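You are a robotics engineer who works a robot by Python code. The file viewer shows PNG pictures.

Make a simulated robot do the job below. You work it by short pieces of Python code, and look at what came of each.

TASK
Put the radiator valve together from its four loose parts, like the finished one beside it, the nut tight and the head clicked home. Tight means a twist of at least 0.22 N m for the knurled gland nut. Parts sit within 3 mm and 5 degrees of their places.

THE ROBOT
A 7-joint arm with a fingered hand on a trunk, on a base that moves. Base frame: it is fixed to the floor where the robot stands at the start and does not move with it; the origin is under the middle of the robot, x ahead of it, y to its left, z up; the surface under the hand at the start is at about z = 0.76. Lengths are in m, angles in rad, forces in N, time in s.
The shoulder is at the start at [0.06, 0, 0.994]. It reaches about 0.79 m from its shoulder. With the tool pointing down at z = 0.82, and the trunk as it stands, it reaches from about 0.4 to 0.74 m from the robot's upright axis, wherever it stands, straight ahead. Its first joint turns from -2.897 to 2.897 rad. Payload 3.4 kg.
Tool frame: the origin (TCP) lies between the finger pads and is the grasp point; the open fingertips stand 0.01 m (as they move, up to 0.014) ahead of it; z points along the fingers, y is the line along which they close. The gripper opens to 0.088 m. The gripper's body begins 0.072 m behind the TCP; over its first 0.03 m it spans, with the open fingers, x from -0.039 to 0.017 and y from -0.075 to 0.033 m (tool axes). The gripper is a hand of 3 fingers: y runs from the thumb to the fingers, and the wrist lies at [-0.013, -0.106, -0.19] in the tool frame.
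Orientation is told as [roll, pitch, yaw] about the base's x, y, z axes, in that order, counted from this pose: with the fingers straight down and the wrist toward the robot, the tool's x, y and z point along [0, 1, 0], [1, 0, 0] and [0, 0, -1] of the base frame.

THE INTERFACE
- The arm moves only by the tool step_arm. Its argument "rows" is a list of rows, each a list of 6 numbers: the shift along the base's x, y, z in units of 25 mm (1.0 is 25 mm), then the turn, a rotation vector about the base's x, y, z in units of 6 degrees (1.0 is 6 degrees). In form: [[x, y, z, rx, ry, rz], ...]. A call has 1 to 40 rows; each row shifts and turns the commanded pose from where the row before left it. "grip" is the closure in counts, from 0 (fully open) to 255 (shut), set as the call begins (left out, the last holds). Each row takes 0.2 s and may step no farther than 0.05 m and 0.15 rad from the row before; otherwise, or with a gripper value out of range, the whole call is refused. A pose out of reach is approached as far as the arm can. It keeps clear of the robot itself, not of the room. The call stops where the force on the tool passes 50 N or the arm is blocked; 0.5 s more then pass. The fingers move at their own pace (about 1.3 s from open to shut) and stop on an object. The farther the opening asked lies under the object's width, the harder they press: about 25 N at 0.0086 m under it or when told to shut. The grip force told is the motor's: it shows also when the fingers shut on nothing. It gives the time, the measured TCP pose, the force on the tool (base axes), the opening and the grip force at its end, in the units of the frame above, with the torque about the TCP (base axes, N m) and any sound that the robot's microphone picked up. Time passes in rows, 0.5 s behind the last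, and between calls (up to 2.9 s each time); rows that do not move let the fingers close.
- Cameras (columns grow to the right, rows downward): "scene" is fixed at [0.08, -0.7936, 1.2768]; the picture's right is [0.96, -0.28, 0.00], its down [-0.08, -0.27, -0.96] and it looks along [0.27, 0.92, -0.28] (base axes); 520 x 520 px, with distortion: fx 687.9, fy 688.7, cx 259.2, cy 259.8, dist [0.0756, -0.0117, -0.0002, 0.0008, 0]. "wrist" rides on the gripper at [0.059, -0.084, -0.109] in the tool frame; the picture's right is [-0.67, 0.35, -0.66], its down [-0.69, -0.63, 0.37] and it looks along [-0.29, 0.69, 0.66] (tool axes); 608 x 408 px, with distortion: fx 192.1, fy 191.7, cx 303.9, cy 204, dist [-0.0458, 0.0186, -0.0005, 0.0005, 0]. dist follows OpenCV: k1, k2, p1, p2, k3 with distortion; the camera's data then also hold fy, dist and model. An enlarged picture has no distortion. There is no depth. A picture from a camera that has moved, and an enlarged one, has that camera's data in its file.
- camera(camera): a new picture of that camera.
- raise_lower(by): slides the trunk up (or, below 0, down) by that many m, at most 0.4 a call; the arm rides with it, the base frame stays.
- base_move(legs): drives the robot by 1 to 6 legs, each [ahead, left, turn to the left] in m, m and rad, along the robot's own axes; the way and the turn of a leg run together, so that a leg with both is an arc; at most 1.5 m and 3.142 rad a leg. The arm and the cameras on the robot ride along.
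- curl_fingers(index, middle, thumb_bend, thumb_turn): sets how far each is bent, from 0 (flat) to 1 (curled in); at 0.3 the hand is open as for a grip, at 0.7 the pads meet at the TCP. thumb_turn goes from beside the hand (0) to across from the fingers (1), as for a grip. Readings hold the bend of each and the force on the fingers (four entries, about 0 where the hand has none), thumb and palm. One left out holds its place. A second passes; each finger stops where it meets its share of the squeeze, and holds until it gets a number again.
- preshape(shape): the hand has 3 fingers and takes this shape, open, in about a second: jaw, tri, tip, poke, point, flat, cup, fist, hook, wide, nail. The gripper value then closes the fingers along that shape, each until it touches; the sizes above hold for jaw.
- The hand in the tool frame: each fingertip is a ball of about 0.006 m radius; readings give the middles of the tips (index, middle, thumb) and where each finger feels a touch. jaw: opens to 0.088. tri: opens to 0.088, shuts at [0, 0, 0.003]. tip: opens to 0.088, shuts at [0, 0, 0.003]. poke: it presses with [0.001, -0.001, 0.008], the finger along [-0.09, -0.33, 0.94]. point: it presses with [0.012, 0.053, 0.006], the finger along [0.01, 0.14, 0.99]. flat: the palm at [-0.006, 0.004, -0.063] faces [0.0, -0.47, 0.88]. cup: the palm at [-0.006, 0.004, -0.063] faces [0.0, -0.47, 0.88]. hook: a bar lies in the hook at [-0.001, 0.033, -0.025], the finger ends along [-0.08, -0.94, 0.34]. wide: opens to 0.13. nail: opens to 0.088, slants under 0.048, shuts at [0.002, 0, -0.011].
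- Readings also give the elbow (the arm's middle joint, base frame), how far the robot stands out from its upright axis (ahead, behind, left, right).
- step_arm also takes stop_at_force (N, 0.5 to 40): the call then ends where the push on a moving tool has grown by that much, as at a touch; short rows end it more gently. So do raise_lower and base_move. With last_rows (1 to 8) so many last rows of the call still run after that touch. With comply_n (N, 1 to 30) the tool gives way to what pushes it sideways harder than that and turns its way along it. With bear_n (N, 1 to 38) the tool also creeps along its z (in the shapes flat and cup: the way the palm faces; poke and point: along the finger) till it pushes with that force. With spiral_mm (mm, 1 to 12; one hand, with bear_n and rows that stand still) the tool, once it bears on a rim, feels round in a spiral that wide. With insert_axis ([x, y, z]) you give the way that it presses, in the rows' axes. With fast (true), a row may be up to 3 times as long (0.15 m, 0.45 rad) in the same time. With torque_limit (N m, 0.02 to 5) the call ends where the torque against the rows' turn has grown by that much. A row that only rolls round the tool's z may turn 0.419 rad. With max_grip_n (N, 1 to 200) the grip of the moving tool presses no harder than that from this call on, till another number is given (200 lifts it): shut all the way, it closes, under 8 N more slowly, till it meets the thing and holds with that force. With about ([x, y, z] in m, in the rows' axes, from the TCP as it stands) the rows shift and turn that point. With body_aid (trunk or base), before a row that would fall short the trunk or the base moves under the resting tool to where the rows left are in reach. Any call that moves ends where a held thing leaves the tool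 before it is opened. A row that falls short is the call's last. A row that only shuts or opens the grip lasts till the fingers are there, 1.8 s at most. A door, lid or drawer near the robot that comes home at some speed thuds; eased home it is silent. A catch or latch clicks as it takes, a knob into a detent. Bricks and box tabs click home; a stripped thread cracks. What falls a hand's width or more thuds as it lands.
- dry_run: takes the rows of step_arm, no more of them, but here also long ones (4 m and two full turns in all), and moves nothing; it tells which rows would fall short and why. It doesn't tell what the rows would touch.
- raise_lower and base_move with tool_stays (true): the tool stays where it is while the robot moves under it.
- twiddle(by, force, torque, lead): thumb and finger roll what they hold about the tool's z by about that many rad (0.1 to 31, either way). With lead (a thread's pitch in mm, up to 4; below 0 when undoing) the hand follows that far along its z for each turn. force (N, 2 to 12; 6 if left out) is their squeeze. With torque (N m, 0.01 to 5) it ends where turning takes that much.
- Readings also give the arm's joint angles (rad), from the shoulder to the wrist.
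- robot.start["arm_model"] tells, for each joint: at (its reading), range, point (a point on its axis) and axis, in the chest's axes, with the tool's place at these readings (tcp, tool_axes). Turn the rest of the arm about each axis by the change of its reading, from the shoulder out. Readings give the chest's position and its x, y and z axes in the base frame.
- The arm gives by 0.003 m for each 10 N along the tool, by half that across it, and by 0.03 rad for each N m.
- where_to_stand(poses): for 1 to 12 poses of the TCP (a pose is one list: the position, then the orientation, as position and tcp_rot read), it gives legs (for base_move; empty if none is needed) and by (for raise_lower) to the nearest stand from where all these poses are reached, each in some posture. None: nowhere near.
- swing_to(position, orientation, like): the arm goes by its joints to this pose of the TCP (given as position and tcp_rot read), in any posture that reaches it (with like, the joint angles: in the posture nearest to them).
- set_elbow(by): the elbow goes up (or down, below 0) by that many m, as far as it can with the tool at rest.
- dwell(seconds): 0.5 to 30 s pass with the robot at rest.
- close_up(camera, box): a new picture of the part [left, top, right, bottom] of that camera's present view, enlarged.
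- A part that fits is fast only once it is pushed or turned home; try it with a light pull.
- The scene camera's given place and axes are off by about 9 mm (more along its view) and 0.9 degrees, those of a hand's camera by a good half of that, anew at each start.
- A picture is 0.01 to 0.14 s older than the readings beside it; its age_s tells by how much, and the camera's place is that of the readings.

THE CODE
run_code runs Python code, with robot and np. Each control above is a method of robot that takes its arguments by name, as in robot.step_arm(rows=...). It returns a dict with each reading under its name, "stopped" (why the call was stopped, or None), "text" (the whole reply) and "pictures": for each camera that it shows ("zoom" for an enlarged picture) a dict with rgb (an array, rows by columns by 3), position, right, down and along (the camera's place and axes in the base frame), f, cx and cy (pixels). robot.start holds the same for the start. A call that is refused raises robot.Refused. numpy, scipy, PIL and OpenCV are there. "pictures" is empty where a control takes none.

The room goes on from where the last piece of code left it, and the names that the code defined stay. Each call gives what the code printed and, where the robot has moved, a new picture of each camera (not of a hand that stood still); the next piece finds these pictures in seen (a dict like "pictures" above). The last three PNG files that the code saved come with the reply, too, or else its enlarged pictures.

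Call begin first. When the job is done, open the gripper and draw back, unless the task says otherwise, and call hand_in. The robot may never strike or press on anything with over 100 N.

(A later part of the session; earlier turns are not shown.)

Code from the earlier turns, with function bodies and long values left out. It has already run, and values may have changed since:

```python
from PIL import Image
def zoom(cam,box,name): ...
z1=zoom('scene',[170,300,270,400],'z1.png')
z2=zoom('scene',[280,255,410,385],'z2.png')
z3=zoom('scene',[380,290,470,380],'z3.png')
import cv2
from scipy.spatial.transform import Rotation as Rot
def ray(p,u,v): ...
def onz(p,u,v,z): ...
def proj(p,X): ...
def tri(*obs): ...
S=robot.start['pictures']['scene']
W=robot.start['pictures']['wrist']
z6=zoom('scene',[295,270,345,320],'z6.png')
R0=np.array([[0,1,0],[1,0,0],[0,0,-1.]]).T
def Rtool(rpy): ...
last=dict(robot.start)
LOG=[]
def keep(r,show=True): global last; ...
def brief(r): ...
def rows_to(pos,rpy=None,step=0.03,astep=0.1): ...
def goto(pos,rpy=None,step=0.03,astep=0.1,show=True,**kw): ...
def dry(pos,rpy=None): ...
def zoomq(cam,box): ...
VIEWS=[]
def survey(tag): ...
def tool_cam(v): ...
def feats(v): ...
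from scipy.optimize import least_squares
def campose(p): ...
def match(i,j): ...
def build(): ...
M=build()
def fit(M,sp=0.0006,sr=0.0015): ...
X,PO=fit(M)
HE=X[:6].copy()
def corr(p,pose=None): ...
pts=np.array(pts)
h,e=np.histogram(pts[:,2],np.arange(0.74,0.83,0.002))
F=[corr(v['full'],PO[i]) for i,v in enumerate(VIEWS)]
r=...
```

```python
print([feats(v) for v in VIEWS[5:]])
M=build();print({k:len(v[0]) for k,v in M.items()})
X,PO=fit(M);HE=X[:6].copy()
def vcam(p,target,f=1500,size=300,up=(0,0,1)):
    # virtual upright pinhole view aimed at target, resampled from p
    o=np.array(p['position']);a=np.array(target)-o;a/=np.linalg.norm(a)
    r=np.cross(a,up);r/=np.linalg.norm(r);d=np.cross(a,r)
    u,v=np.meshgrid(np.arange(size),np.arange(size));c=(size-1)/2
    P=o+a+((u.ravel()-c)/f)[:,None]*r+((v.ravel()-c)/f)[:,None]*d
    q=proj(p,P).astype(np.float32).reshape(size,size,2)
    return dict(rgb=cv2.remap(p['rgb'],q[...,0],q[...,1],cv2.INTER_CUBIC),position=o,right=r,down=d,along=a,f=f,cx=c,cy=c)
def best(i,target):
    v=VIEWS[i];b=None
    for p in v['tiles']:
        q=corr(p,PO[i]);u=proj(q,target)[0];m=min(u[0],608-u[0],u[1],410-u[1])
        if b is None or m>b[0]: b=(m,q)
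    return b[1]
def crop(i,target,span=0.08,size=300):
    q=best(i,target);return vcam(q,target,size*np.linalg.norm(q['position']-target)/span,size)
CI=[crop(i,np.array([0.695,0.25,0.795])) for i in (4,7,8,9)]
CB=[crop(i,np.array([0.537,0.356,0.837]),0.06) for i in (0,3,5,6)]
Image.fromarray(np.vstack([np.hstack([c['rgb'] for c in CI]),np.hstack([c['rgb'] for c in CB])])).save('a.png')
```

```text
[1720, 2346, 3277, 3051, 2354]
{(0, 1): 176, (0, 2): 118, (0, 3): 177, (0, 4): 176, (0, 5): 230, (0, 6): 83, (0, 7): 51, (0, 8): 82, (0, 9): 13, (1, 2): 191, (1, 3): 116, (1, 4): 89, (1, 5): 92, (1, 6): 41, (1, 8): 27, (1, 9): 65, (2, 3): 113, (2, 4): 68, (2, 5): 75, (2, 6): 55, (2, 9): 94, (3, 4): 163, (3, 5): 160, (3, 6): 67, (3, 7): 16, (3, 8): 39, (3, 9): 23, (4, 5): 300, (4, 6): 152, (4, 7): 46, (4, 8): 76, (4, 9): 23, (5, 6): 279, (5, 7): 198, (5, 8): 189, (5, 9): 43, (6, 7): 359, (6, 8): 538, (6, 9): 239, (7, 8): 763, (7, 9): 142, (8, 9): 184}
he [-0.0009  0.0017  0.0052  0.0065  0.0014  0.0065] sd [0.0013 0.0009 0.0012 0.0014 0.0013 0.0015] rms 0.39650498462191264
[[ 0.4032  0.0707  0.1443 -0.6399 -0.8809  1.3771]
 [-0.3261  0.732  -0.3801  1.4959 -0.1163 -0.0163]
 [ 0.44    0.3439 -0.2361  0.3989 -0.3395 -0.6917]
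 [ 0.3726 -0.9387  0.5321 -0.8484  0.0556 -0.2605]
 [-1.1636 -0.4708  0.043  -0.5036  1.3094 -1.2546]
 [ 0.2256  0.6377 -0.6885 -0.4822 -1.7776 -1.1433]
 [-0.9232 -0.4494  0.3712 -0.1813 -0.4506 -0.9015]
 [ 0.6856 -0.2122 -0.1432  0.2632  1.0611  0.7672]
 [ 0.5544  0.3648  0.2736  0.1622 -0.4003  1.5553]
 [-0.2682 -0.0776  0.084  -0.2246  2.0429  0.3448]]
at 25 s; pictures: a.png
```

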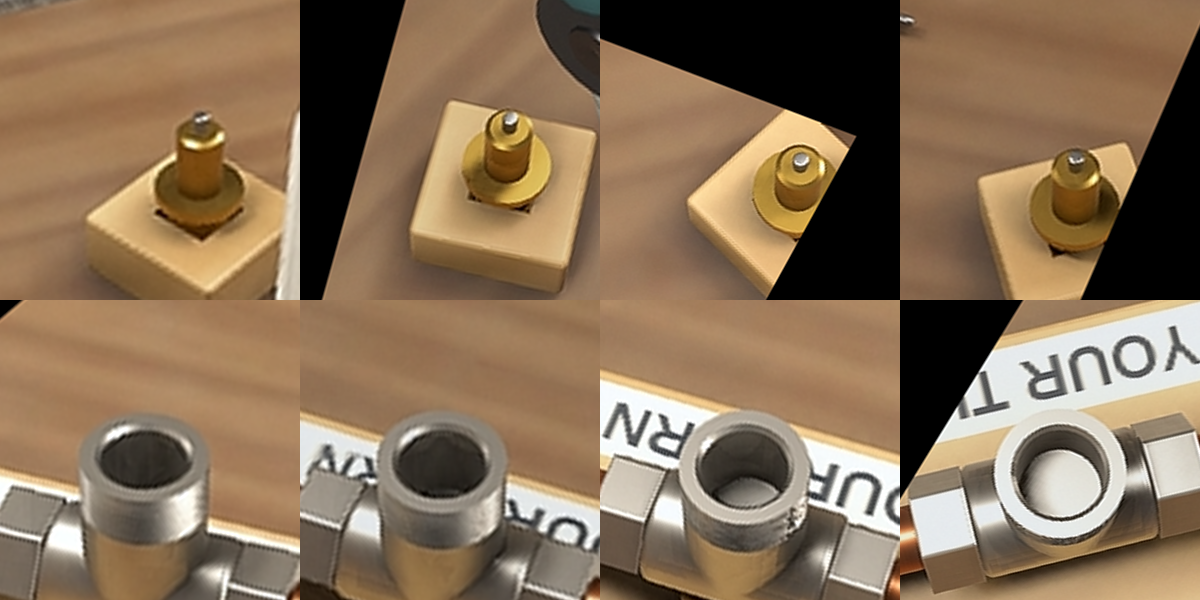

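```python
pin,e=tri((CI[0],202,115),(CI[1],211,118),(CI[2],201,159),(CI[3],176,158));print('pin',pin,e)
body,e=tri((CB[0],145,155),(CB[1],142,160),(CB[2],144,168),(CB[3],162,173));print('body',body,e)
CN=[crop(i,np.array([0.3602,0.3337,0.785]),0.06) for i in (0,1,2,3)]
CR=[crop(i,np.array([0.3002,0.2212,0.766]),0.07) for i in (0,1,2,3)]
CH=[crop(i,np.array([0.275,0.31,0.80]),0.1) for i in (0,1,2,3)]
Image.fromarray(np.vstack([np.hstack([c['rgb'] for c in C]) for C in (CN,CR,CH)])).save('a.png')
CS=[crop(i,np.array([0.56,0.255,0.88]),0.13) for i in (0,4,5,6)]
Image.fromarray(np.hstack([c['rgb'] for c in CS])).save('b.png')
```

```text
pin [0.6835 0.2391 0.8136] [0.0001878586013879798, 0.0002528065817204344, 7.290876459196864e-05, 0.00022761340403619005]
body [0.531  0.3541 0.841 ] [0.0001895592489396595, 0.00021998197238759742, 0.0003695375655759063, 0.00018837332727321906]
at 25 s; pictures: a.png, b.png
```

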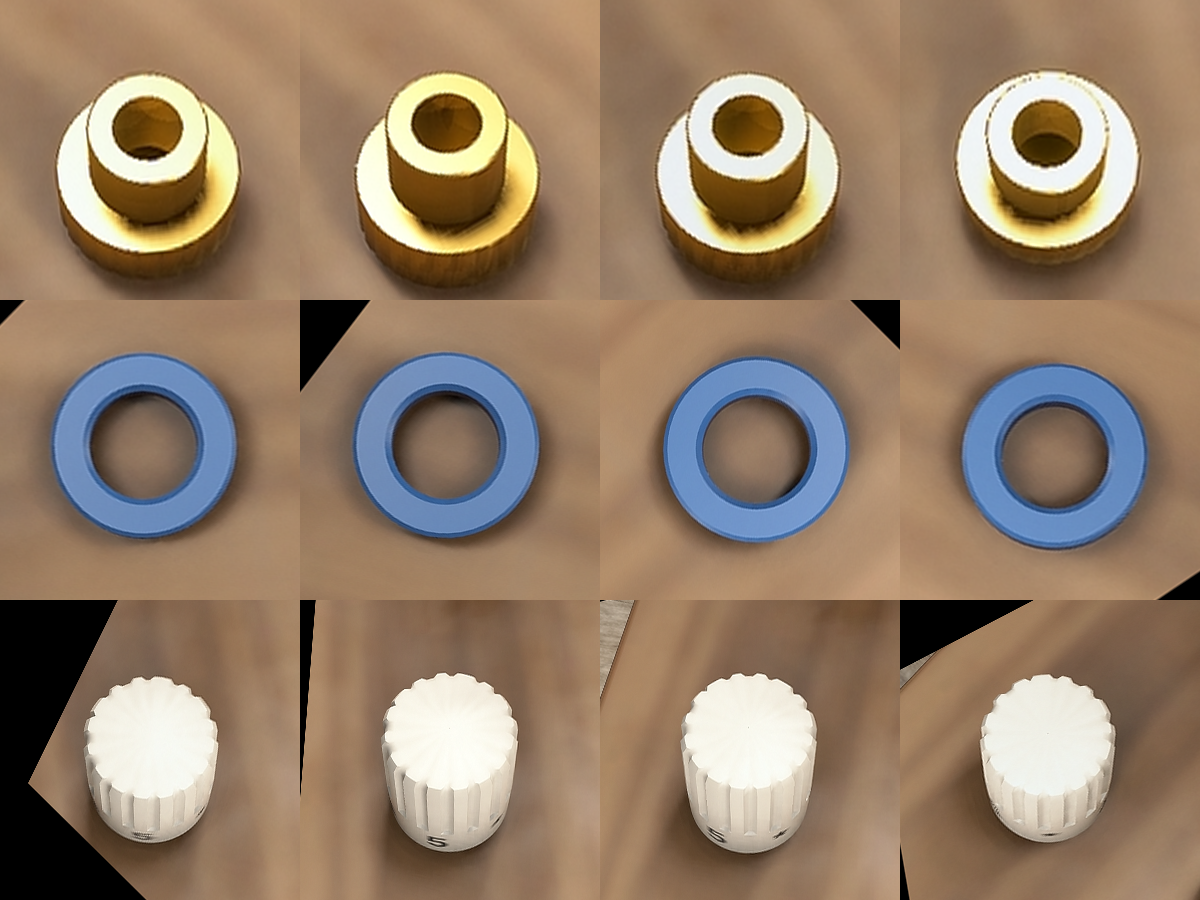

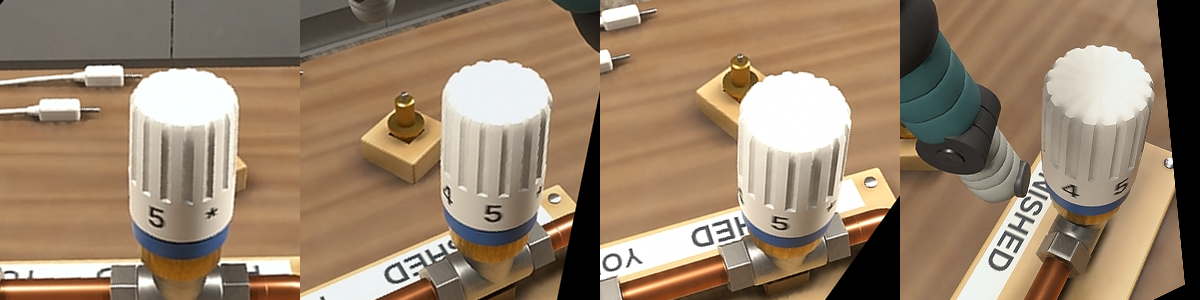

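```python
nut,e=tri((CN[0],147.5,127),(CN[1],146.5,123),(CN[2],148,126),(CN[3],147.5,131));print('nut top',nut,e)
ring,e=tri((CR[0],144,144),(CR[1],146.5,143.5),(CR[2],156,148),(CR[3],155,155));print('ring top',ring,e)
head,e=tri((CH[0],150,137),(CH[1],150,131),(CH[2],148,128),(CH[3],147,135));print('head top',head,e)
fin,e=tri((CS[0],185,96),(CS[1],197,91),(CS[2],195,111),(CS[3],198,84));print('fin top',fin,e)
obs=[(z1,343,146,nut),(z1,250,369,ring),(z1,113,135,head),(z6,280,216,body),(z3,264,157,pin),(z2,304,52,fin)]
def sres(x):
    r=[]
    for p,u,v,P in obs:
        o,R=campose(p);q=corr(p,(o+x[:3],Rot.from_rotvec(x[3:]).as_matrix()@R))
        r+=list((proj(q,P)[0]-[u,v])/p['f']*1.3/0.0005)
    return np.r_[r,x[:3]/0.01,x[3:]/0.016]
s=least_squares(sres,np.zeros(6),x_scale=0.001);SC=s.x;print(SC,s.fun)
def scorr(p):
    o,R=campose(p);return corr(p,(o+SC[:3],Rot.from_rotvec(SC[3:]).as_matrix()@R))
def zat(p,u,v,xy):
    o,d=ray(p,u,v);t=((np.array(xy[:2])-o[:2])@d[:2])/(d[:2]@d[:2]);return (o+t*d)[2]
def dia(p,px,P): 
    v=np.array(P)-p['position'];dep=v@p['along'];return px*dep/p['f']*dep/np.hypot(dep,v@p['right'])
q=scorr(z1)
print('nut: top',zat(q,343,146,nut),'shoulder',zat(q,344,199,nut),'bottom',zat(q,345,238,nut),'D',dia(q,109,nut),dia(q,69,nut),dia(q,40,nut))
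print('ring',zat(q,250,369,ring),zat(q,250,399,ring),dia(q,137,ring),dia(q,80,ring))
print('head',zat(q,113,135,head),zat(q,119,297,head),dia(q,136,head),dia(q,126,head))
q=scorr(z3)
print('insert',[zat(q,262,v,pin) for v in (157,174,229,238,258)],[dia(q,w,pin) for w in (13,39,79,55)])
q=scorr(z6);print('body',zat(q,280,216,body),zat(q,280,283,body),dia(q,145,body),dia(q,110,body))
q=scorr(z2);print('fin',[zat(q,300,v,fin) for v in (52,186,206,244)],[dia(q,w,fin) for w in (106,100,89)])
z7=zoom('scene',[325,255,390,340],'z7.png')
```

```text
nut top [0.3603 0.3349 0.7932] [0.0002921999005153235, 2.0387255563008335e-06, 0.0002613216071616472, 0.0003974643360881431]
ring top [0.301  0.2226 0.7678] [0.00028540758894765947, 0.0003048278434443791, 0.00017005802347601736, 0.0004905476603015226]
head top [0.2751 0.3088 0.8182] [3.756875088197963e-05, 0.000395509734124675, 0.00034256962843722303, 0.00010593191148291903]
fin top [0.548  0.2397 0.917 ] [0.000393355592703792, 0.00010599523624625607, 0.00030396470585832073, 0.0002596962747995016]
[ 0.0092  0.002  -0.0181 -0.0012  0.0092  0.0062] [ 1.157   0.8303 -0.4749  1.0056 -0.0712 -1.2043 -0.3833 -0.5985 -0.9293 -0.1575  0.739   0.1262  0.9185  0.2027 -1.8117 -0.0781  0.5777  0.3867]
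nut: top 0.7935592243524345 shoulder 0.773755333209111 bottom 0.7590669667343612 D 0.03778161526246375 0.023916802322110076 0.013864812940353669
ring 0.7682248963889169 0.7578625984449463 0.043149186134504094 0.025196605042046186
head 0.8175447956999898 0.7591142394934396 0.04492961286154537 0.04162596485701997
insert [np.float64(0.8134186810273973), np.float64(0.807846093221969), np.float64(0.789725176704223), np.float64(0.7867464874690306), np.float64(0.7801135596646953)] [np.float64(0.003895136559727669), np.float64(0.01168540967918301), np.float64(0.02367044524757584), np.float64(0.016479423906540138)]
body 0.8406071475872523 0.8278418916146569 0.02599837324201383 0.019722903838769117
fin [np.float64(0.9169357944012189), np.float64(0.8568968736476619), np.float64(0.8477897008474624), np.float64(0.8303793904906565)] [np.float64(0.04439194806318038), np.float64(0.04187919628601922), np.float64(0.03727248469455711)]
{'position': array([ 0.08  , -0.7936,  1.2768]), 'right': array([ 0.9607, -0.2778,  0.    ]), 'down': array([-0.0768, -0.2655, -0.9611]), 'along': array([ 0.2669,  0.9232, -0.2764]), 'f': 4218.9, 'cx': -341.1, 'cy': 29.5, 'age_s': 0.045} (520, 520, 3)
at 25 s; pictures: z7.png
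```

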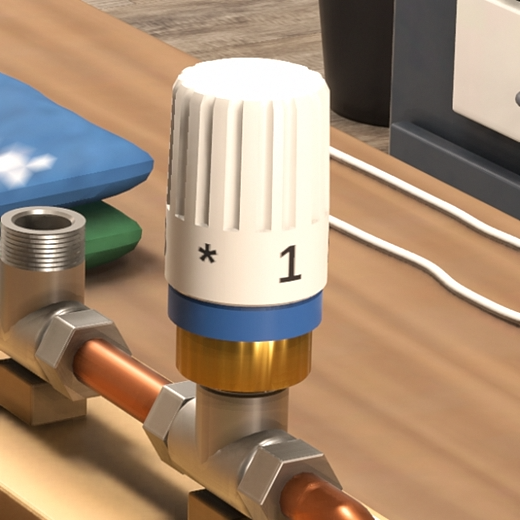

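```python
dry([0.6835,0.239,0.96],[0,0,-0.45]);dry([0.6835,0.239,0.80],[0,0,-0.45])
r=goto([0.66,0.239,0.97],[0,0,-0.45])
Z=[[0]*6]
ims=[]
for sh in ('tip','tri','nail','jaw'):
    r=keep(robot.preshape(shape=sh),False);print(sh,r['fingertips'],r['gripper_width'])
    for g in (130,200):
        r=keep(robot.step_arm(rows=Z,grip=g),False);print('  ',g,r['fingertips'],r['gripper_width'],r['bend'])
    c=proj(scorr(S),np.array(last['position'])+[0,0,0.03])[0]
    a=zoomq('scene',[c[0]-45,c[1]-45,c[0]+45,c[1]+45])['rgb'];b=zoomq('wrist',[240,160,380,300])['rgb']
    ims.append(np.vstack([cv2.resize(a,(330,330)),cv2.resize(b[:,99:509],(330,330))]))
Image.fromarray(np.hstack(ims)).save('a.png')
```

```text
every row is in reach
fingertips at the last pose, as now bent (base frame): [[0.729, 0.222, 0.959], [0.724, 0.209, 0.958], [0.638, 0.26, 0.96]]
every row is in reach
fingertips at the last pose, as now bent (base frame): [[0.729, 0.222, 0.798], [0.724, 0.209, 0.797], [0.638, 0.26, 0.799]]
t 28.8 pos [0.6602, 0.2378, 0.9711] rot [-0.003, 0.002, -0.449] F [-0.1, 0.7, -0.4] T [-0.02, 0.0, 0.02] w 0.0874 gf 0.0 STOP: None
   > joints allow a turn about the tool's z of: [0.349, -1.571]
tip [[0.0005, 0.0482, 0.0019], [-0.0081, -0.0033, -0.0357], [-0.0003, -0.0506, 0.0017]] 0.0859
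   130 [[-0.0002, 0.0226, 0.0022], [-0.0073, -0.0035, -0.0403], [-0.0007, -0.0238, 0.002]] 0.0362 [0.55, 0.94, 0.53, 1.0]
   200 [[0.0004, 0.014, 0.0025], [-0.0059, -0.0027, -0.0392], [-0.0005, -0.0134, 0.0018]] 0.0183 [0.63, 0.93, 0.62, 1.0]
tri [[0.0071, 0.0466, 0.0035], [-0.0078, 0.0459, 0.0049], [0.0, -0.0497, 0.0016]] 0.081
   130 [[0.0075, 0.0269, 0.0027], [-0.0083, 0.0274, 0.002], [-0.0003, -0.0275, 0.002]] 0.0423 [0.51, 0.51, 0.5, 1.0]
   200 [[0.0071, 0.015, 0.0031], [-0.0082, 0.0154, 0.0035], [-0.0007, -0.0155, 0.0019]] 0.0198 [0.62, 0.62, 0.62, 1.0]
nail [[0.0016, 0.0489, 0.0011], [-0.0082, -0.0043, -0.0366], [0.0, -0.0487, 0.0019]] 0.0867
   130 [[0.0004, 0.0275, -0.0108], [-0.0083, -0.0029, -0.0399], [0.0001, -0.0278, -0.0104]] 0.043 [0.58, 0.93, 0.38, 1.0]
   200 [[0.0023, 0.0154, -0.0112], [-0.0068, -0.0029, -0.0395], [0.0021, -0.0161, -0.0127]] 0.0191 [0.72, 0.93, 0.5, 1.0]
jaw [[0.0042, 0.0473, 0.0033], [-0.0093, 0.0471, 0.0025], [0.0006, -0.049, 0.0021]] 0.0809
   130 [[0.0052, 0.0269, 0.0037], [-0.0082, 0.0267, 0.0029], [-0.0004, -0.0284, 0.0027]] 0.0424 [0.51, 0.5, 0.51, 1.0]
   200 [[0.005, 0.0149, 0.0028], [-0.0091, 0.0167, 0.0024], [0.0005, -0.0171, 0.0025]] 0.0172 [0.61, 0.61, 0.63, 1.0]
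at 45 s; pictures: scene, wrist, a.png
```

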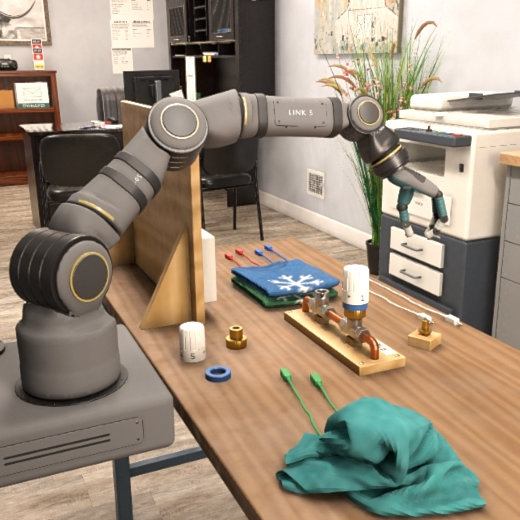

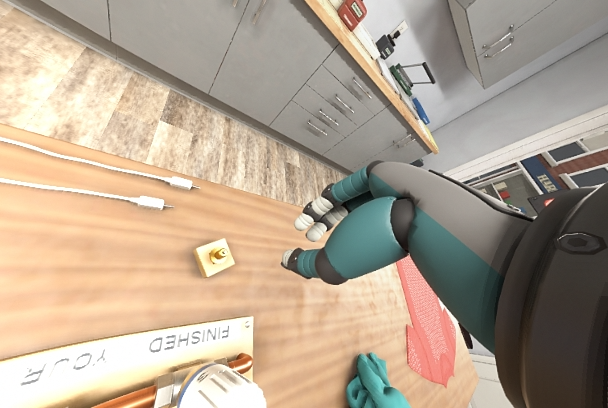

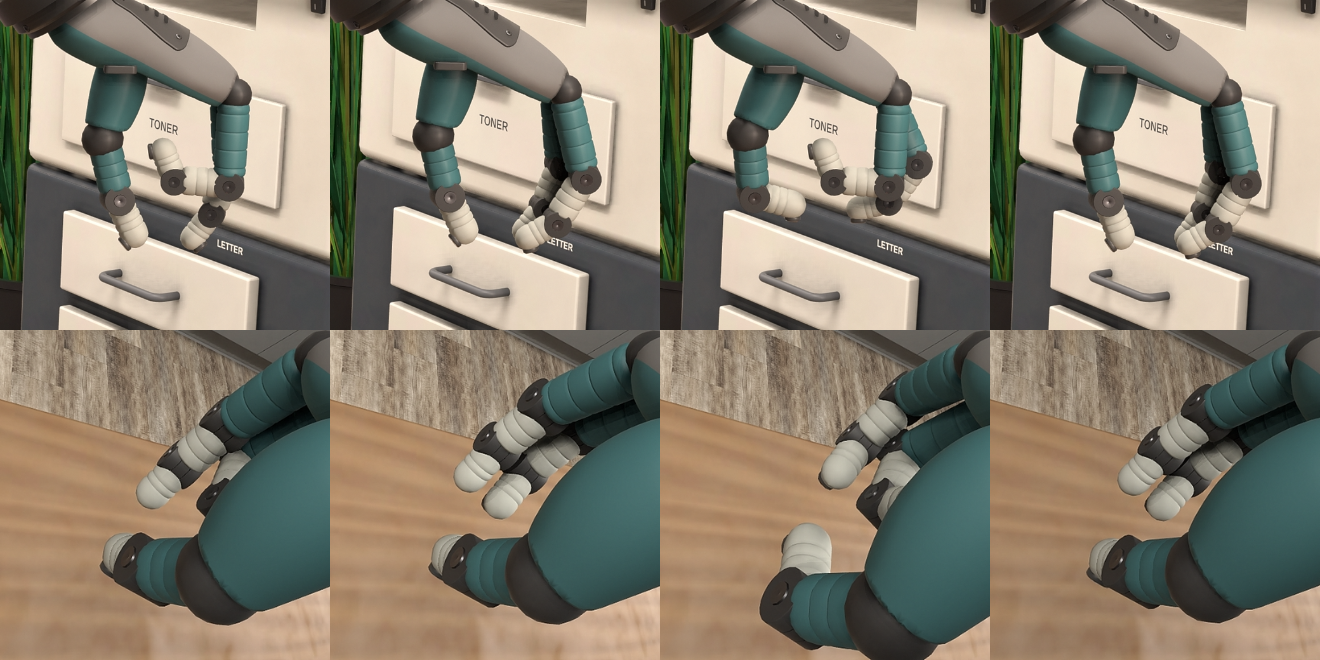

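```python
def circ(c,r,n=48,ax=None):
    a=np.linspace(0,2*np.pi,n);P=np.stack([r*np.cos(a),r*np.sin(a),0*a],1)
    if ax is not None: P=P@ax.T
    return np.array(c)+P
def look(target,span=0.08,size=600,cams=('wrist','scene')):
    out=[];target=np.array(target,float)
    for cam in cams:
        cf=corr if cam=='wrist' else scorr
        p=cf(robot.camera(camera=cam)['pictures'][cam])
        d=np.linalg.norm(p['position']-target);vc=vcam(p,target,size*d/span,4)
        cs=[target+span/2*(a*vc['right']+b*vc['down']) for a in(-1,1) for b in(-1,1)]
        q=proj(p,cs);H,Wd=p['rgb'].shape[:2]
        box=[max(0,q[:,0].min()),max(0,q[:,1].min()),min(Wd,q[:,0].max()+1),min(H,q[:,1].max()+1)]
        z=cf(zoomq(cam,box));out.append(vcam(z,target,size*d/span,size))
    return out
def show(L,curves=(),name='a.png',marks=()):
    ims=[]
    for p in L:
        im=np.ascontiguousarray(p['rgb'].copy())
        for c in curves:
            for q in proj(p,c): cv2.circle(im,(int(q[0]*8),int(q[1]*8)),8,(255,0,255),-1,cv2.LINE_AA,3)
        for m in marks:
            q=proj(p,m)[0];cv2.drawMarker(im,(int(round(q[0])),int(round(q[1]))),(0,255,0),cv2.MARKER_CROSS,10,1)
        ims.append(im)
    Image.fromarray(np.hstack(ims)).save(name)
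def tips(r=None):
    r=r or last;return np.array(r['position'])+np.array(r['fingertips'])@Rtool(r['tcp_rot']).T
keep(robot.preshape(shape='tri'),False)
r=goto([0.6835,0.2391,0.90],[0,0,-0.45],grip=160)
r=goto([0.6835,0.2391,0.832],[0,0,-0.45],step=0.015,stop_at_force=6)
print(r['fingertips'],tips())
L=look(pin+[0,0,0.0],0.09);show(L,[circ([*pin[:2],0.7897],0.0118),circ([*pin[:2],0.808],0.006,20)],marks=list(tips())+[pin])
```

```text
t 46.8 pos [0.684, 0.242, 0.8979] rot [0.001, -0.001, -0.448] F [0.2, -0.1, 0.0] T [0.01, 0.02, 0.0] w 0.0354 gf 4.3 STOP: None
   > joints allow a turn about the tool's z of: [0.349, -1.396]
t 49.9 pos [0.6808, 0.2362, 0.8348] rot [0.003, -0.003, -0.448] F [-0.6, 0.4, -0.1] T [0.0, 0.05, 0.02] w 0.0323 gf 0.0 STOP: None
   > joints allow a turn about the tool's z of: [0.524, -1.571]
[[0.0067, 0.0219, 0.0029], [-0.0064, 0.0214, 0.0032], [0.0001, -0.023, 0.0017]] [[0.7035 0.2328 0.832 ]
 [0.6973 0.2212 0.8316]
 [0.6601 0.2463 0.833 ]]
at 50 s; pictures: scene, wrist, a.png
```

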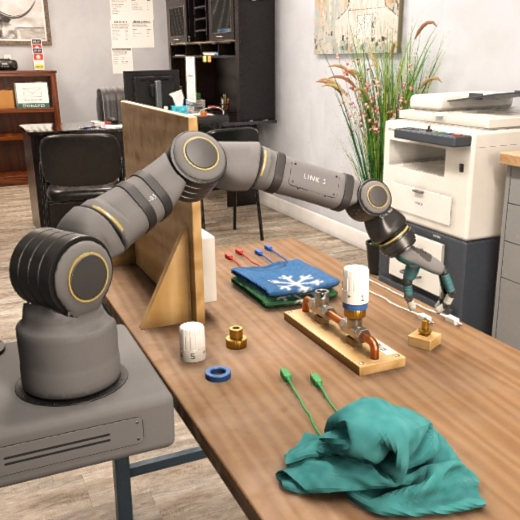

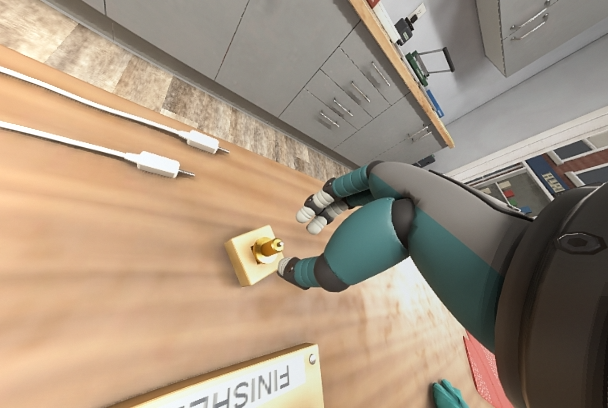

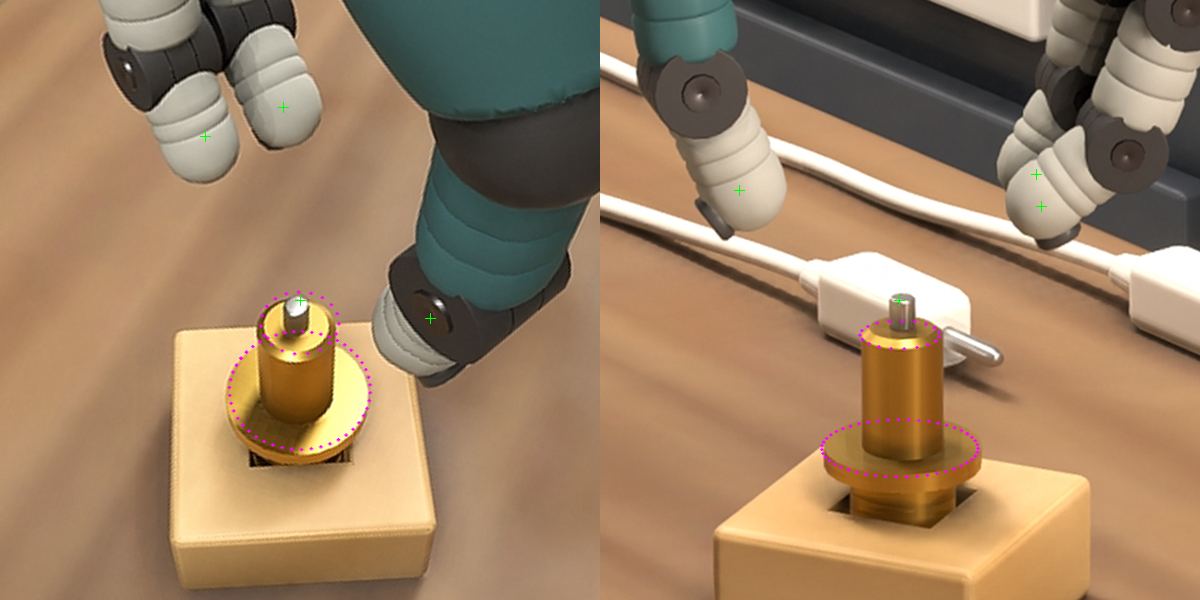

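```python
MT=np.mean([tool_cam(v)[0] for v in VIEWS],0);MR=Rot.from_matrix([tool_cam(v)[1] for v in VIEWS]).mean().as_matrix();print(MT,MR)
MT=0.5*MT+0.5*np.array([0.059,-0.084,-0.109])
def meas(r=None):
    r=r or last
    p=r.get('pictures',{}).get('wrist') or robot.camera(camera='wrist')['pictures']['wrist']
    o,R=campose(p);Rt=Rot.from_matrix(R@MR.T).as_matrix()
    pc=o-Rt@MT
    Rm=Rot.from_matrix([Rt,Rtool(r['tcp_rot'])]).mean(weights=[0.75,0.25]).as_matrix()
    return 0.75*pc+0.25*np.array(r['position']),Rm
EP,ER=meas();print(EP,Rot.from_matrix(ER@R0.T).as_euler('xyz'))
def sync():
    global EP,ER
    EP,ER=meas()
def erpy(): return Rot.from_matrix(ER@R0.T).as_euler('xyz')
def rel(d,rv=(0,0,0),step=0.03,astep=0.1,still=0,gain=0.4,show=True,**kw):
    global EP,ER
    d=np.array(d,float);rv=np.array(rv,float)
    n=int(max(1,np.ceil(np.linalg.norm(d)/step),np.ceil(np.linalg.norm(rv)/astep)))
    rows=[list(map(float,np.r_[d/n/0.025,rv/n/np.radians(6)]))]*n+[[0]*6]*still
    assert len(rows)<=40
    r=keep(robot.step_arm(rows=rows,**kw),show)
    mp,mR=meas(r)
    if r['stopped'] or any(k in kw for k in('bear_n','comply_n','about')) or np.linalg.norm(mp-EP-d)>0.004: EP,ER=mp,mR
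    else:
        pp=EP+d;pR=Rot.from_rotvec(rv).as_matrix()@ER
        EP=pp+gain*(mp-pp);ER=Rot.from_matrix([pR,mR]).mean(weights=[1-gain,gain]).as_matrix()
    if show: print('   est',EP,erpy(),'meas',mp)
    return r
def go(pos,rpy=None,**kw):
    rv=np.zeros(3) if rpy is None else Rot.from_matrix(Rtool(rpy)@ER.T).as_rotvec()
    return rel(np.array(pos,float)-EP,rv,**kw)
def etips(): return EP+np.array(last['fingertips'])@ER.T
Y=-0.45
g=np.array([0.6838,0.2392,0])-0.0010*Rtool([0,0,Y])[:,1]
r=go([g[0],g[1],0.822],[0,0,Y],step=0.01)
r=go([g[0],g[1],0.8025],[0,0,Y],step=0.005,stop_at_force=4)
L=look(pin+[0,0,-0.01],0.08);show(L,[circ([*pin[:2],0.7897],0.0118)],marks=list(etips())+[pin])
```

```text
[ 0.0597 -0.0839 -0.1096] [[-0.6696 -0.6856 -0.2858]
 [ 0.3484 -0.6297  0.6943]
 [-0.656   0.3653  0.6605]]
[0.6812 0.2368 0.8346] [ 0.0039 -0.0024 -0.4487]
t 50.8 pos [0.6837, 0.241, 0.8199] rot [0.001, 0.005, -0.452] F [-0.6, 0.4, 0.2] T [-0.03, -0.01, 0.01] w 0.0323 gf 0.1 STOP: None
   > joints allow a turn about the tool's z of: [0.349, -1.571]
   est [0.6831 0.2399 0.8213] [-0.0001  0.0014 -0.4511] meas [0.6835 0.2402 0.8203]
t 52.2 pos [0.6836, 0.2382, 0.8014] rot [-0.001, 0.003, -0.452] F [0.1, 0.2, -0.1] T [-0.01, 0.01, 0.04] w 0.0323 gf 0.0 STOP: None
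   > joints allow a turn about the tool's z of: [0.524, -1.571]
   est [0.6831 0.2386 0.8018] [ 0.0003  0.0008 -0.4515] meas [0.6833 0.237  0.8006]
at 52 s; pictures: scene, wrist, a.png
```

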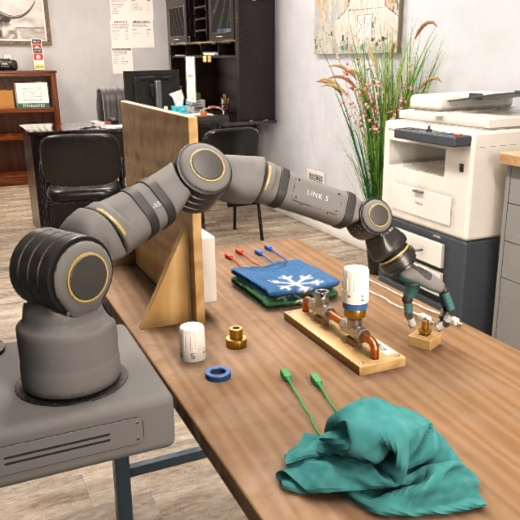

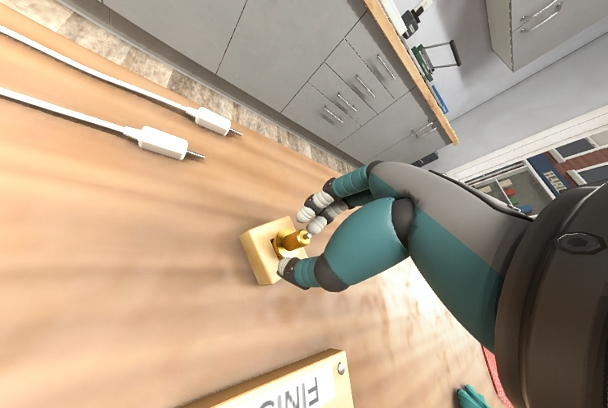

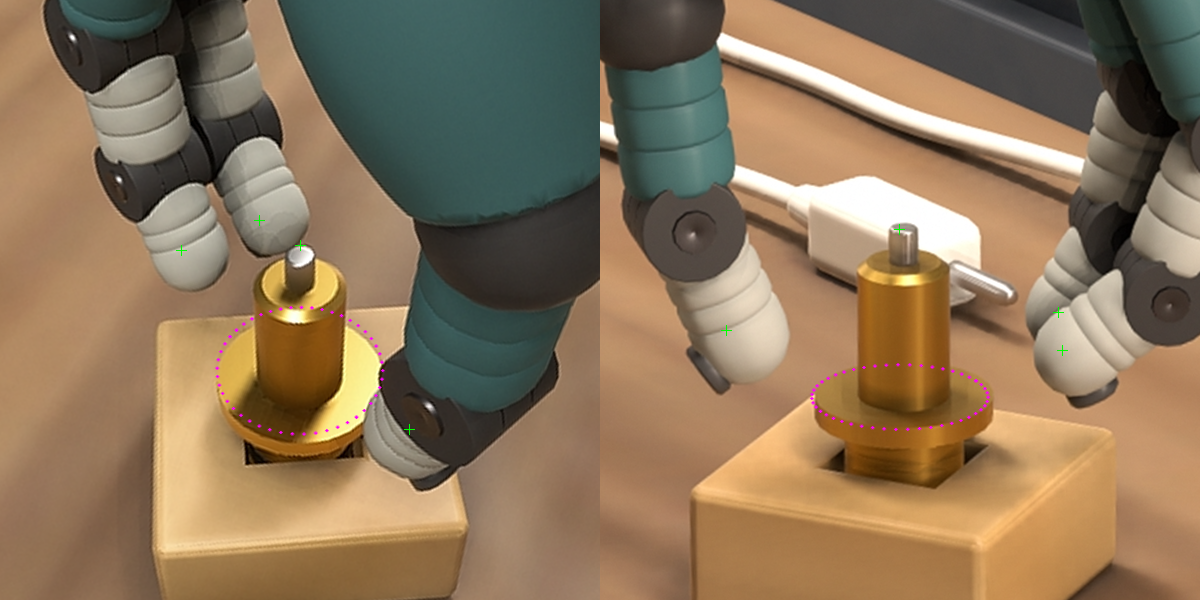

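```python
r=rel([0,0.0003,0.001])
r=rel([0,0,0],still=3,grip=255,max_grip_n=12)
print(r['text'])
L=look(pin+[0,0,-0.01],0.08);show(L,[circ([*pin[:2],0.7897],0.0118)],marks=list(etips())+[pin])
```

```text
t 53.2 pos [0.683, 0.2393, 0.8019] rot [0.001, 0.003, -0.452] F [1.1, -1.1, -1.0] T [-0.02, -0.01, 0.02] w 0.0323 gf 0.0 STOP: None
   > joints allow a turn about the tool's z of: [0.524, -1.571]
   est [0.6829 0.2389 0.8028] [ 0.0003  0.0014 -0.4519] meas [0.6826 0.2388 0.8029]
t 55.4 pos [0.6828, 0.2394, 0.8024] rot [0.001, 0.003, -0.452] F [0.2, 0.3, -0.5] T [-0.01, 0.0, 0.01] w 0.0027 gf 9.4 STOP: None
   > mean force: [-0.06, -0.04, 0.32]
   > touch: [[0.0051, 0.0051, 0.0043], [-0.0045, 0.0022, 0.0046], [0.0001, -0.0068, 0.0021]]
   > joints allow a turn about the tool's z of: [0.524, -1.571]
   est [0.6827 0.2389 0.803 ] [ 0.0003  0.0018 -0.4522] meas [0.6824 0.2389 0.8034]
t: 55.4
position: [0.6828, 0.2394, 0.8024]
tcp_rot: [0.001, 0.003, -0.452]
ft_force: [0.2, 0.3, -0.5]
mean force: [-0.06, -0.04, 0.32]
wrist_torque: [-0.01, 0.0, 0.01]
gripper_width: 0.0027
gripper_force: 9.4
shape: tri
bend: [0.67, 0.7, 0.67, 1.0]
finger forces: [6.1, 4.5, 0.0, 0.0, 8.2, 0.0]
fingertips: [[0.0081, 0.0077, 0.0035], [-0.0079, 0.0052, 0.0028], [-0.0004, -0.0101, 0.0016]]
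touch: [[0.0051, 0.0051, 0.0043], [-0.0045, 0.0022, 0.0046], [0.0001, -0.0068, 0.0021]]
joint angles: [-0.513, 1.122, -0.714, 1.042, 0.243, 0.646, 0.731]
elbow: [0.2848, 0.2551, 1.0833]
joints allow a turn about the tool's z of: [0.524, -1.571]
trunk travel left (down, up): [-0.467, 0.123]
robot x, y, heading: [0.0131, 0.1127, 0.132]
stands out: [0.715, 0.262, 0.265, 0.281]
chest position: [0.0143, 0.1143, 0.9923]
chest axes: [[0.9908, 0.1351, -0.0002], [-0.1351, 0.9908, -0.0008], [0.0001, 0.0008, 1.0]]
at 55 s; pictures: scene, wrist, a.png
```

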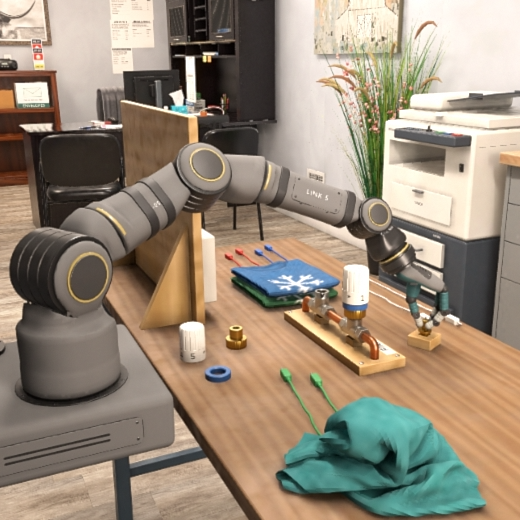

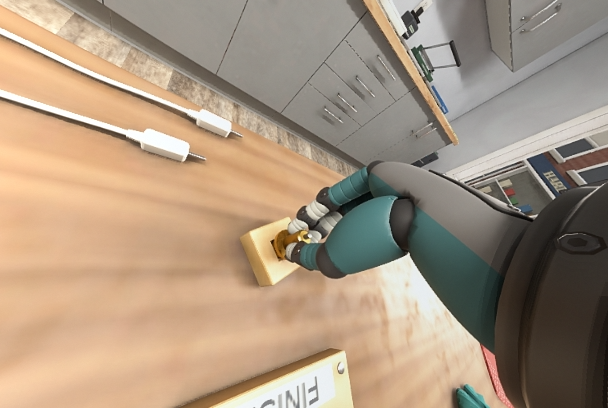

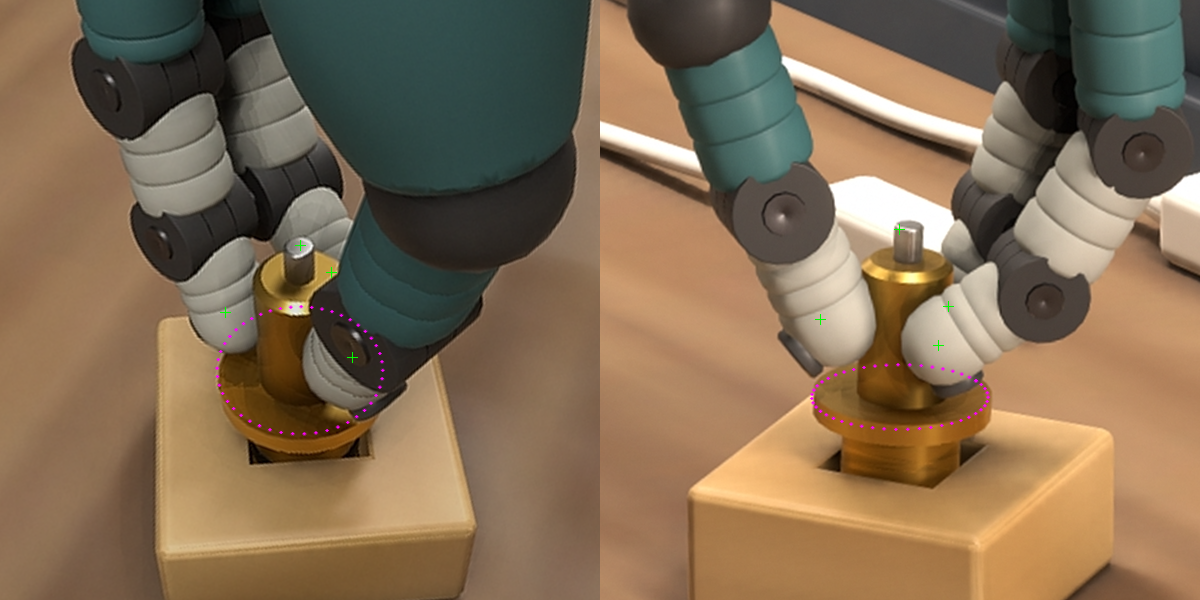

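```python
r=rel([0,0,0.012],step=0.003,stop_at_force=5)
L1=look(pin+[0,0,-0.005],0.08)
r=rel([0,0,0.028],step=0.004,stop_at_force=5)
L=look(EP+[0,0,-0.012],0.08);show(L1,name='b.png');show(L)
```

```text
t 56.9 pos [0.685, 0.2389, 0.8153] rot [-0.001, 0.003, -0.452] F [0.4, 0.4, 0.1] T [0.02, -0.01, 0.01] w 0.0036 gf 8.5 STOP: None
   > touch: [[0.005, 0.0045, 0.0039], [-0.0038, 0.0037, 0.0045], [0.0012, -0.0059, 0.002]]
   > joints allow a turn about the tool's z of: [0.524, -1.571]
   est [0.6834 0.239  0.815 ] [-0.      0.0021 -0.4527] meas [0.6844 0.2393 0.815 ]
t 58.8 pos [0.6836, 0.2387, 0.8438] rot [0.001, 0.003, -0.452] F [0.1, 0.7, -0.4] T [0.05, -0.01, 0.0] w 0.0034 gf 11.9 STOP: None
   > touch: [[0.0057, 0.0044, 0.0032], [-0.0039, 0.0029, 0.0043], [0.0001, -0.0053, 0.0016]]
   > joints allow a turn about the tool's z of: [0.349, -1.396]
   est [0.6835 0.2391 0.8434] [ 0.0005  0.0023 -0.4525] meas [0.6838 0.2393 0.844 ]
at 59 s; pictures: scene, wrist, b.png, a.png
```

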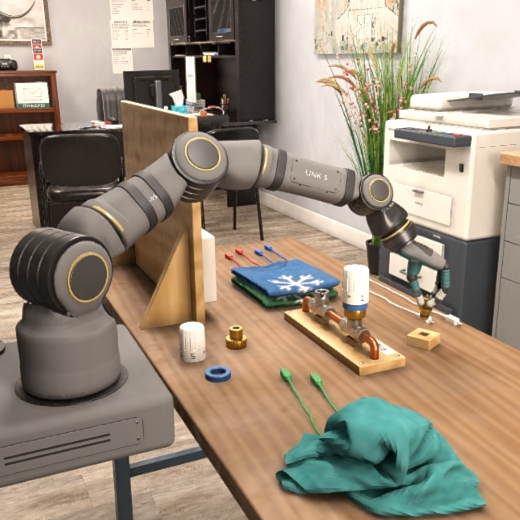

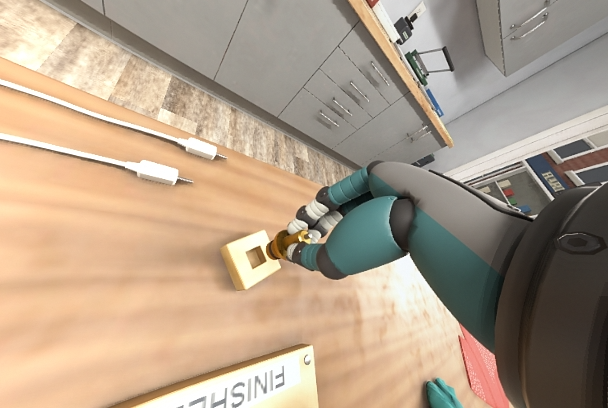

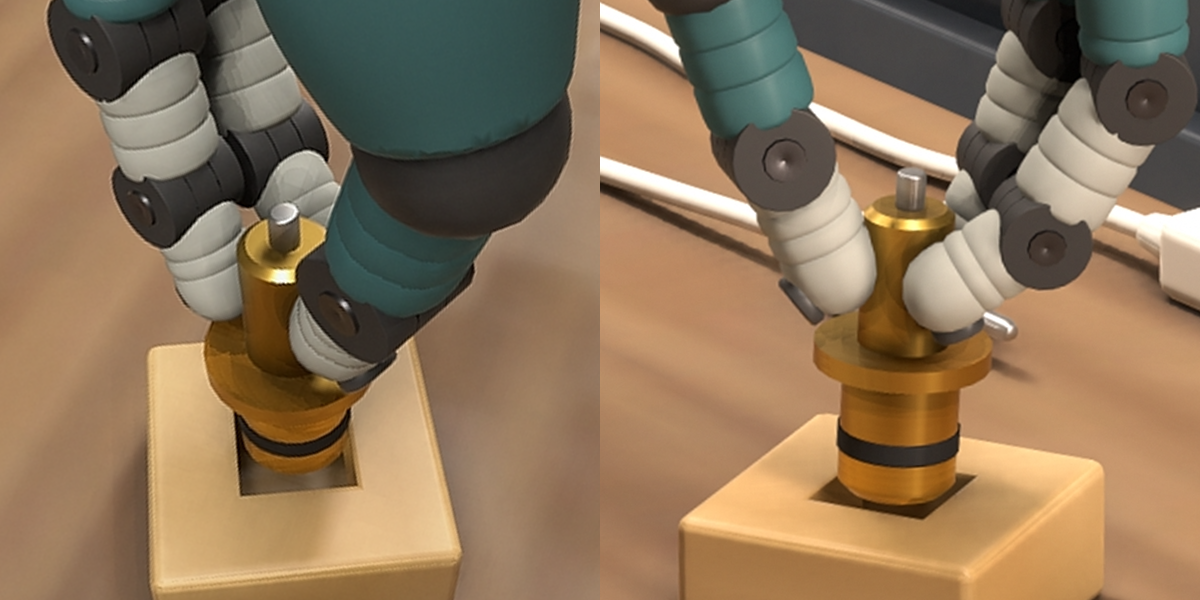

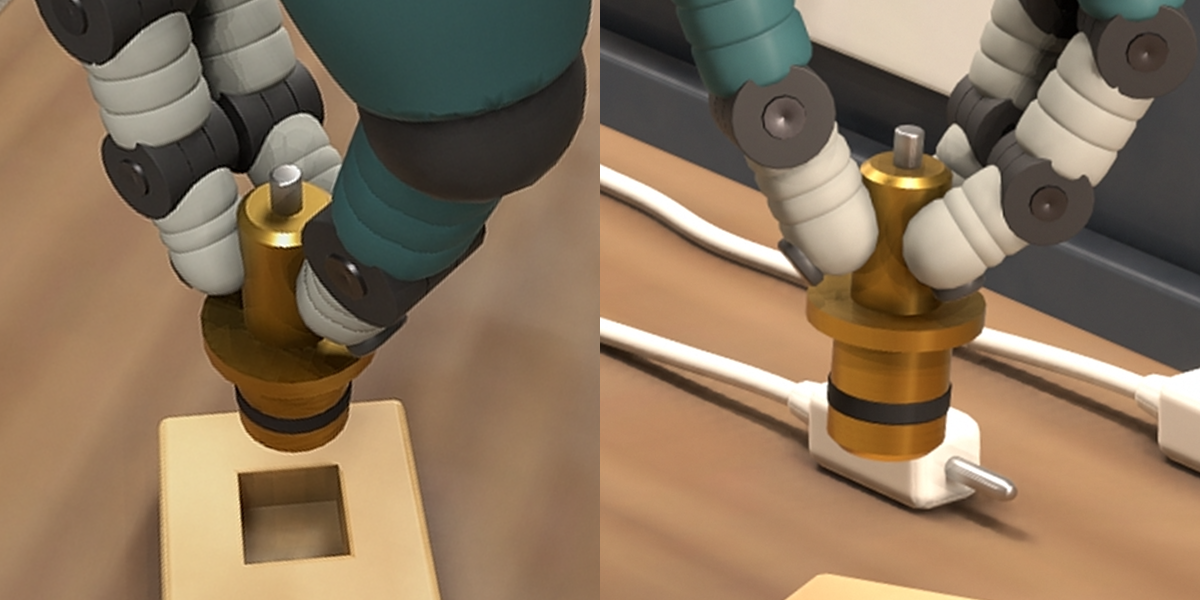

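```python
r=go([0.675,0.26,0.95],[0,0,-0.4],step=0.02,show=False)
r=go([0.60,0.354,0.96],[0,0,-0.15],step=0.02,show=False)
r=go([0.531,0.354,0.94],[0,0,0.0],step=0.02,show=False)
r=go([0.531,0.354,0.890],[0,0,0.0],step=0.008,stop_at_force=5);print(r['elbow'])
L=look([0.531,0.354,0.866],0.085);show(L,[circ(body,0.013)])
```

```text
t 67.0 pos [0.5311, 0.3525, 0.8913] rot [0.004, 0.0, -0.004] F [1.5, 0.1, -0.1] T [-0.01, 0.0, 0.01] w 0.0005 gf 12.2 STOP: None
   > joints allow a turn about the tool's z of: [1.571, -2.269]
   est [0.5312 0.3534 0.89  ] [ 0.0013 -0.0001 -0.0017] meas [0.5314 0.3524 0.8901]
[0.1554, 0.2498, 1.2118]
at 67 s; pictures: scene, wrist, a.png
```

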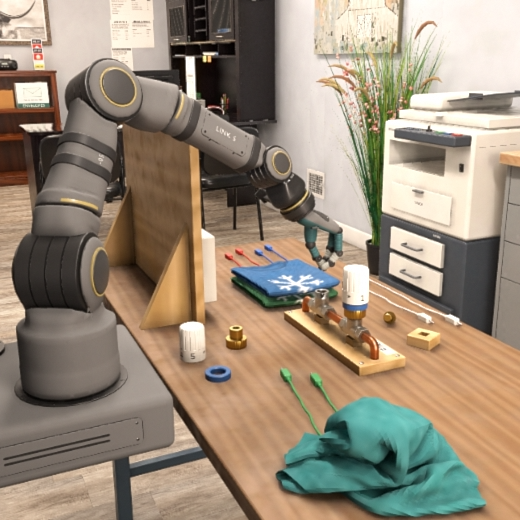

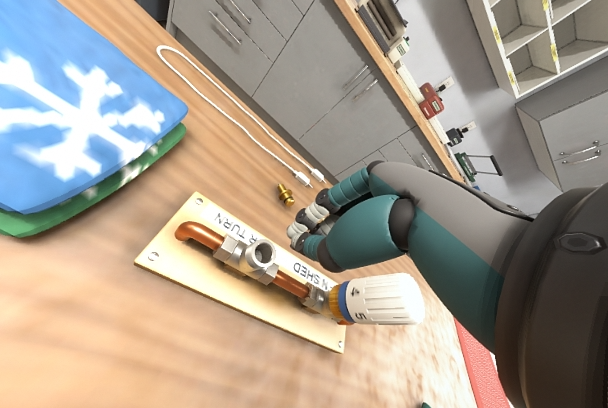

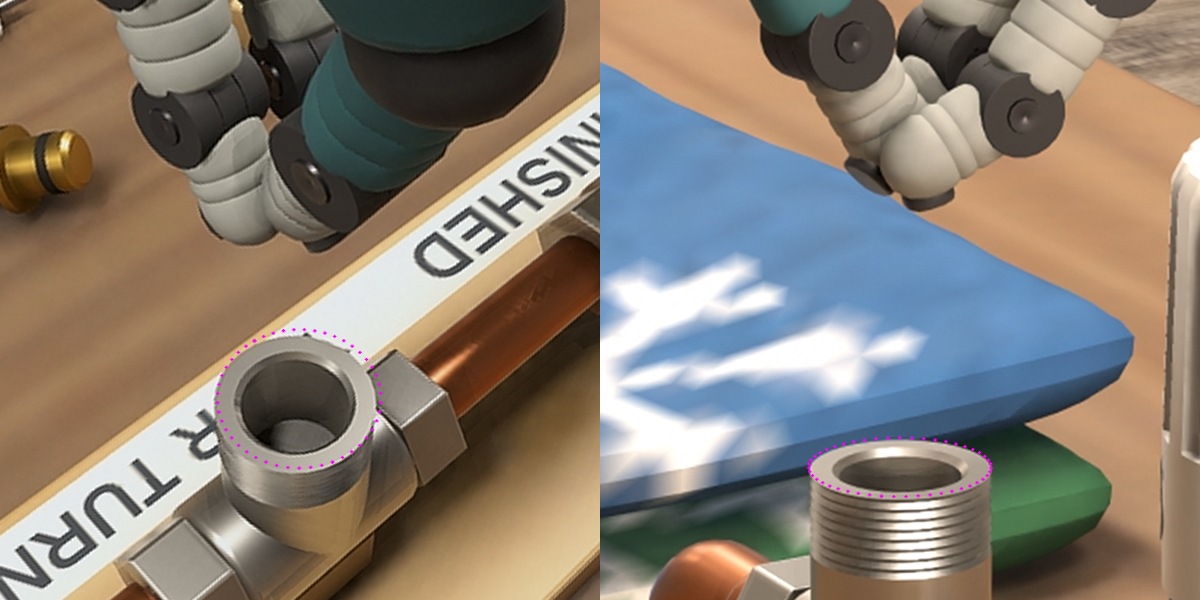

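```python
_keep=keep
def keep(r,show=True):
    global last
    if 'position' in r: last=r
    LOG.append({k:v for k,v in r.items() if k!='pictures'})
    if show or r.get('stopped') or 'sound' in r.get('text',''): brief(r)
    return r
P0=onz(corr(seen['wrist']),286,195,0.768);print(P0,onz(scorr(seen['scene']),390,317,0.768))
A0=look(P0,0.08)
r=go([0.55,0.36,0.95],[0,0,0.0],step=0.02,grip=100)
r=go([0.655,0.35,0.90],[0,0,0.0],step=0.02)
A1=look(P0,0.08);show([A0[0],A1[0],A1[1]])
```

```text
[0.6749 0.3489 0.768 ] [0.6789 0.3647 0.768 ]
t 68.8 pos [0.5523, 0.3582, 0.9478] rot [0.004, 0.0, -0.004] F [0.1, -0.1, 0.4] T [0.0, 0.0, -0.01] w 0.0536 gf 0.1 STOP: None
   > joints allow a turn about the tool's z of: [1.222, -1.92]
   est [0.5504 0.3592 0.9494] [ 0.0008 -0.0004 -0.0017] meas [0.551  0.358  0.9484]
t 70.6 pos [0.6555, 0.3498, 0.8994] rot [0.004, 0.002, -0.004] F [-0.1, 0.4, 0.0] T [-0.01, 0.01, -0.02] w 0.0536 gf 0.1 STOP: None
   > joints allow a turn about the tool's z of: [0.524, -1.047]
   est [0.6554 0.3503 0.8995] [ 0.0009  0.0009 -0.0019] meas [0.6561 0.3508 0.8987]
at 71 s; pictures: scene, wrist, a.png
```

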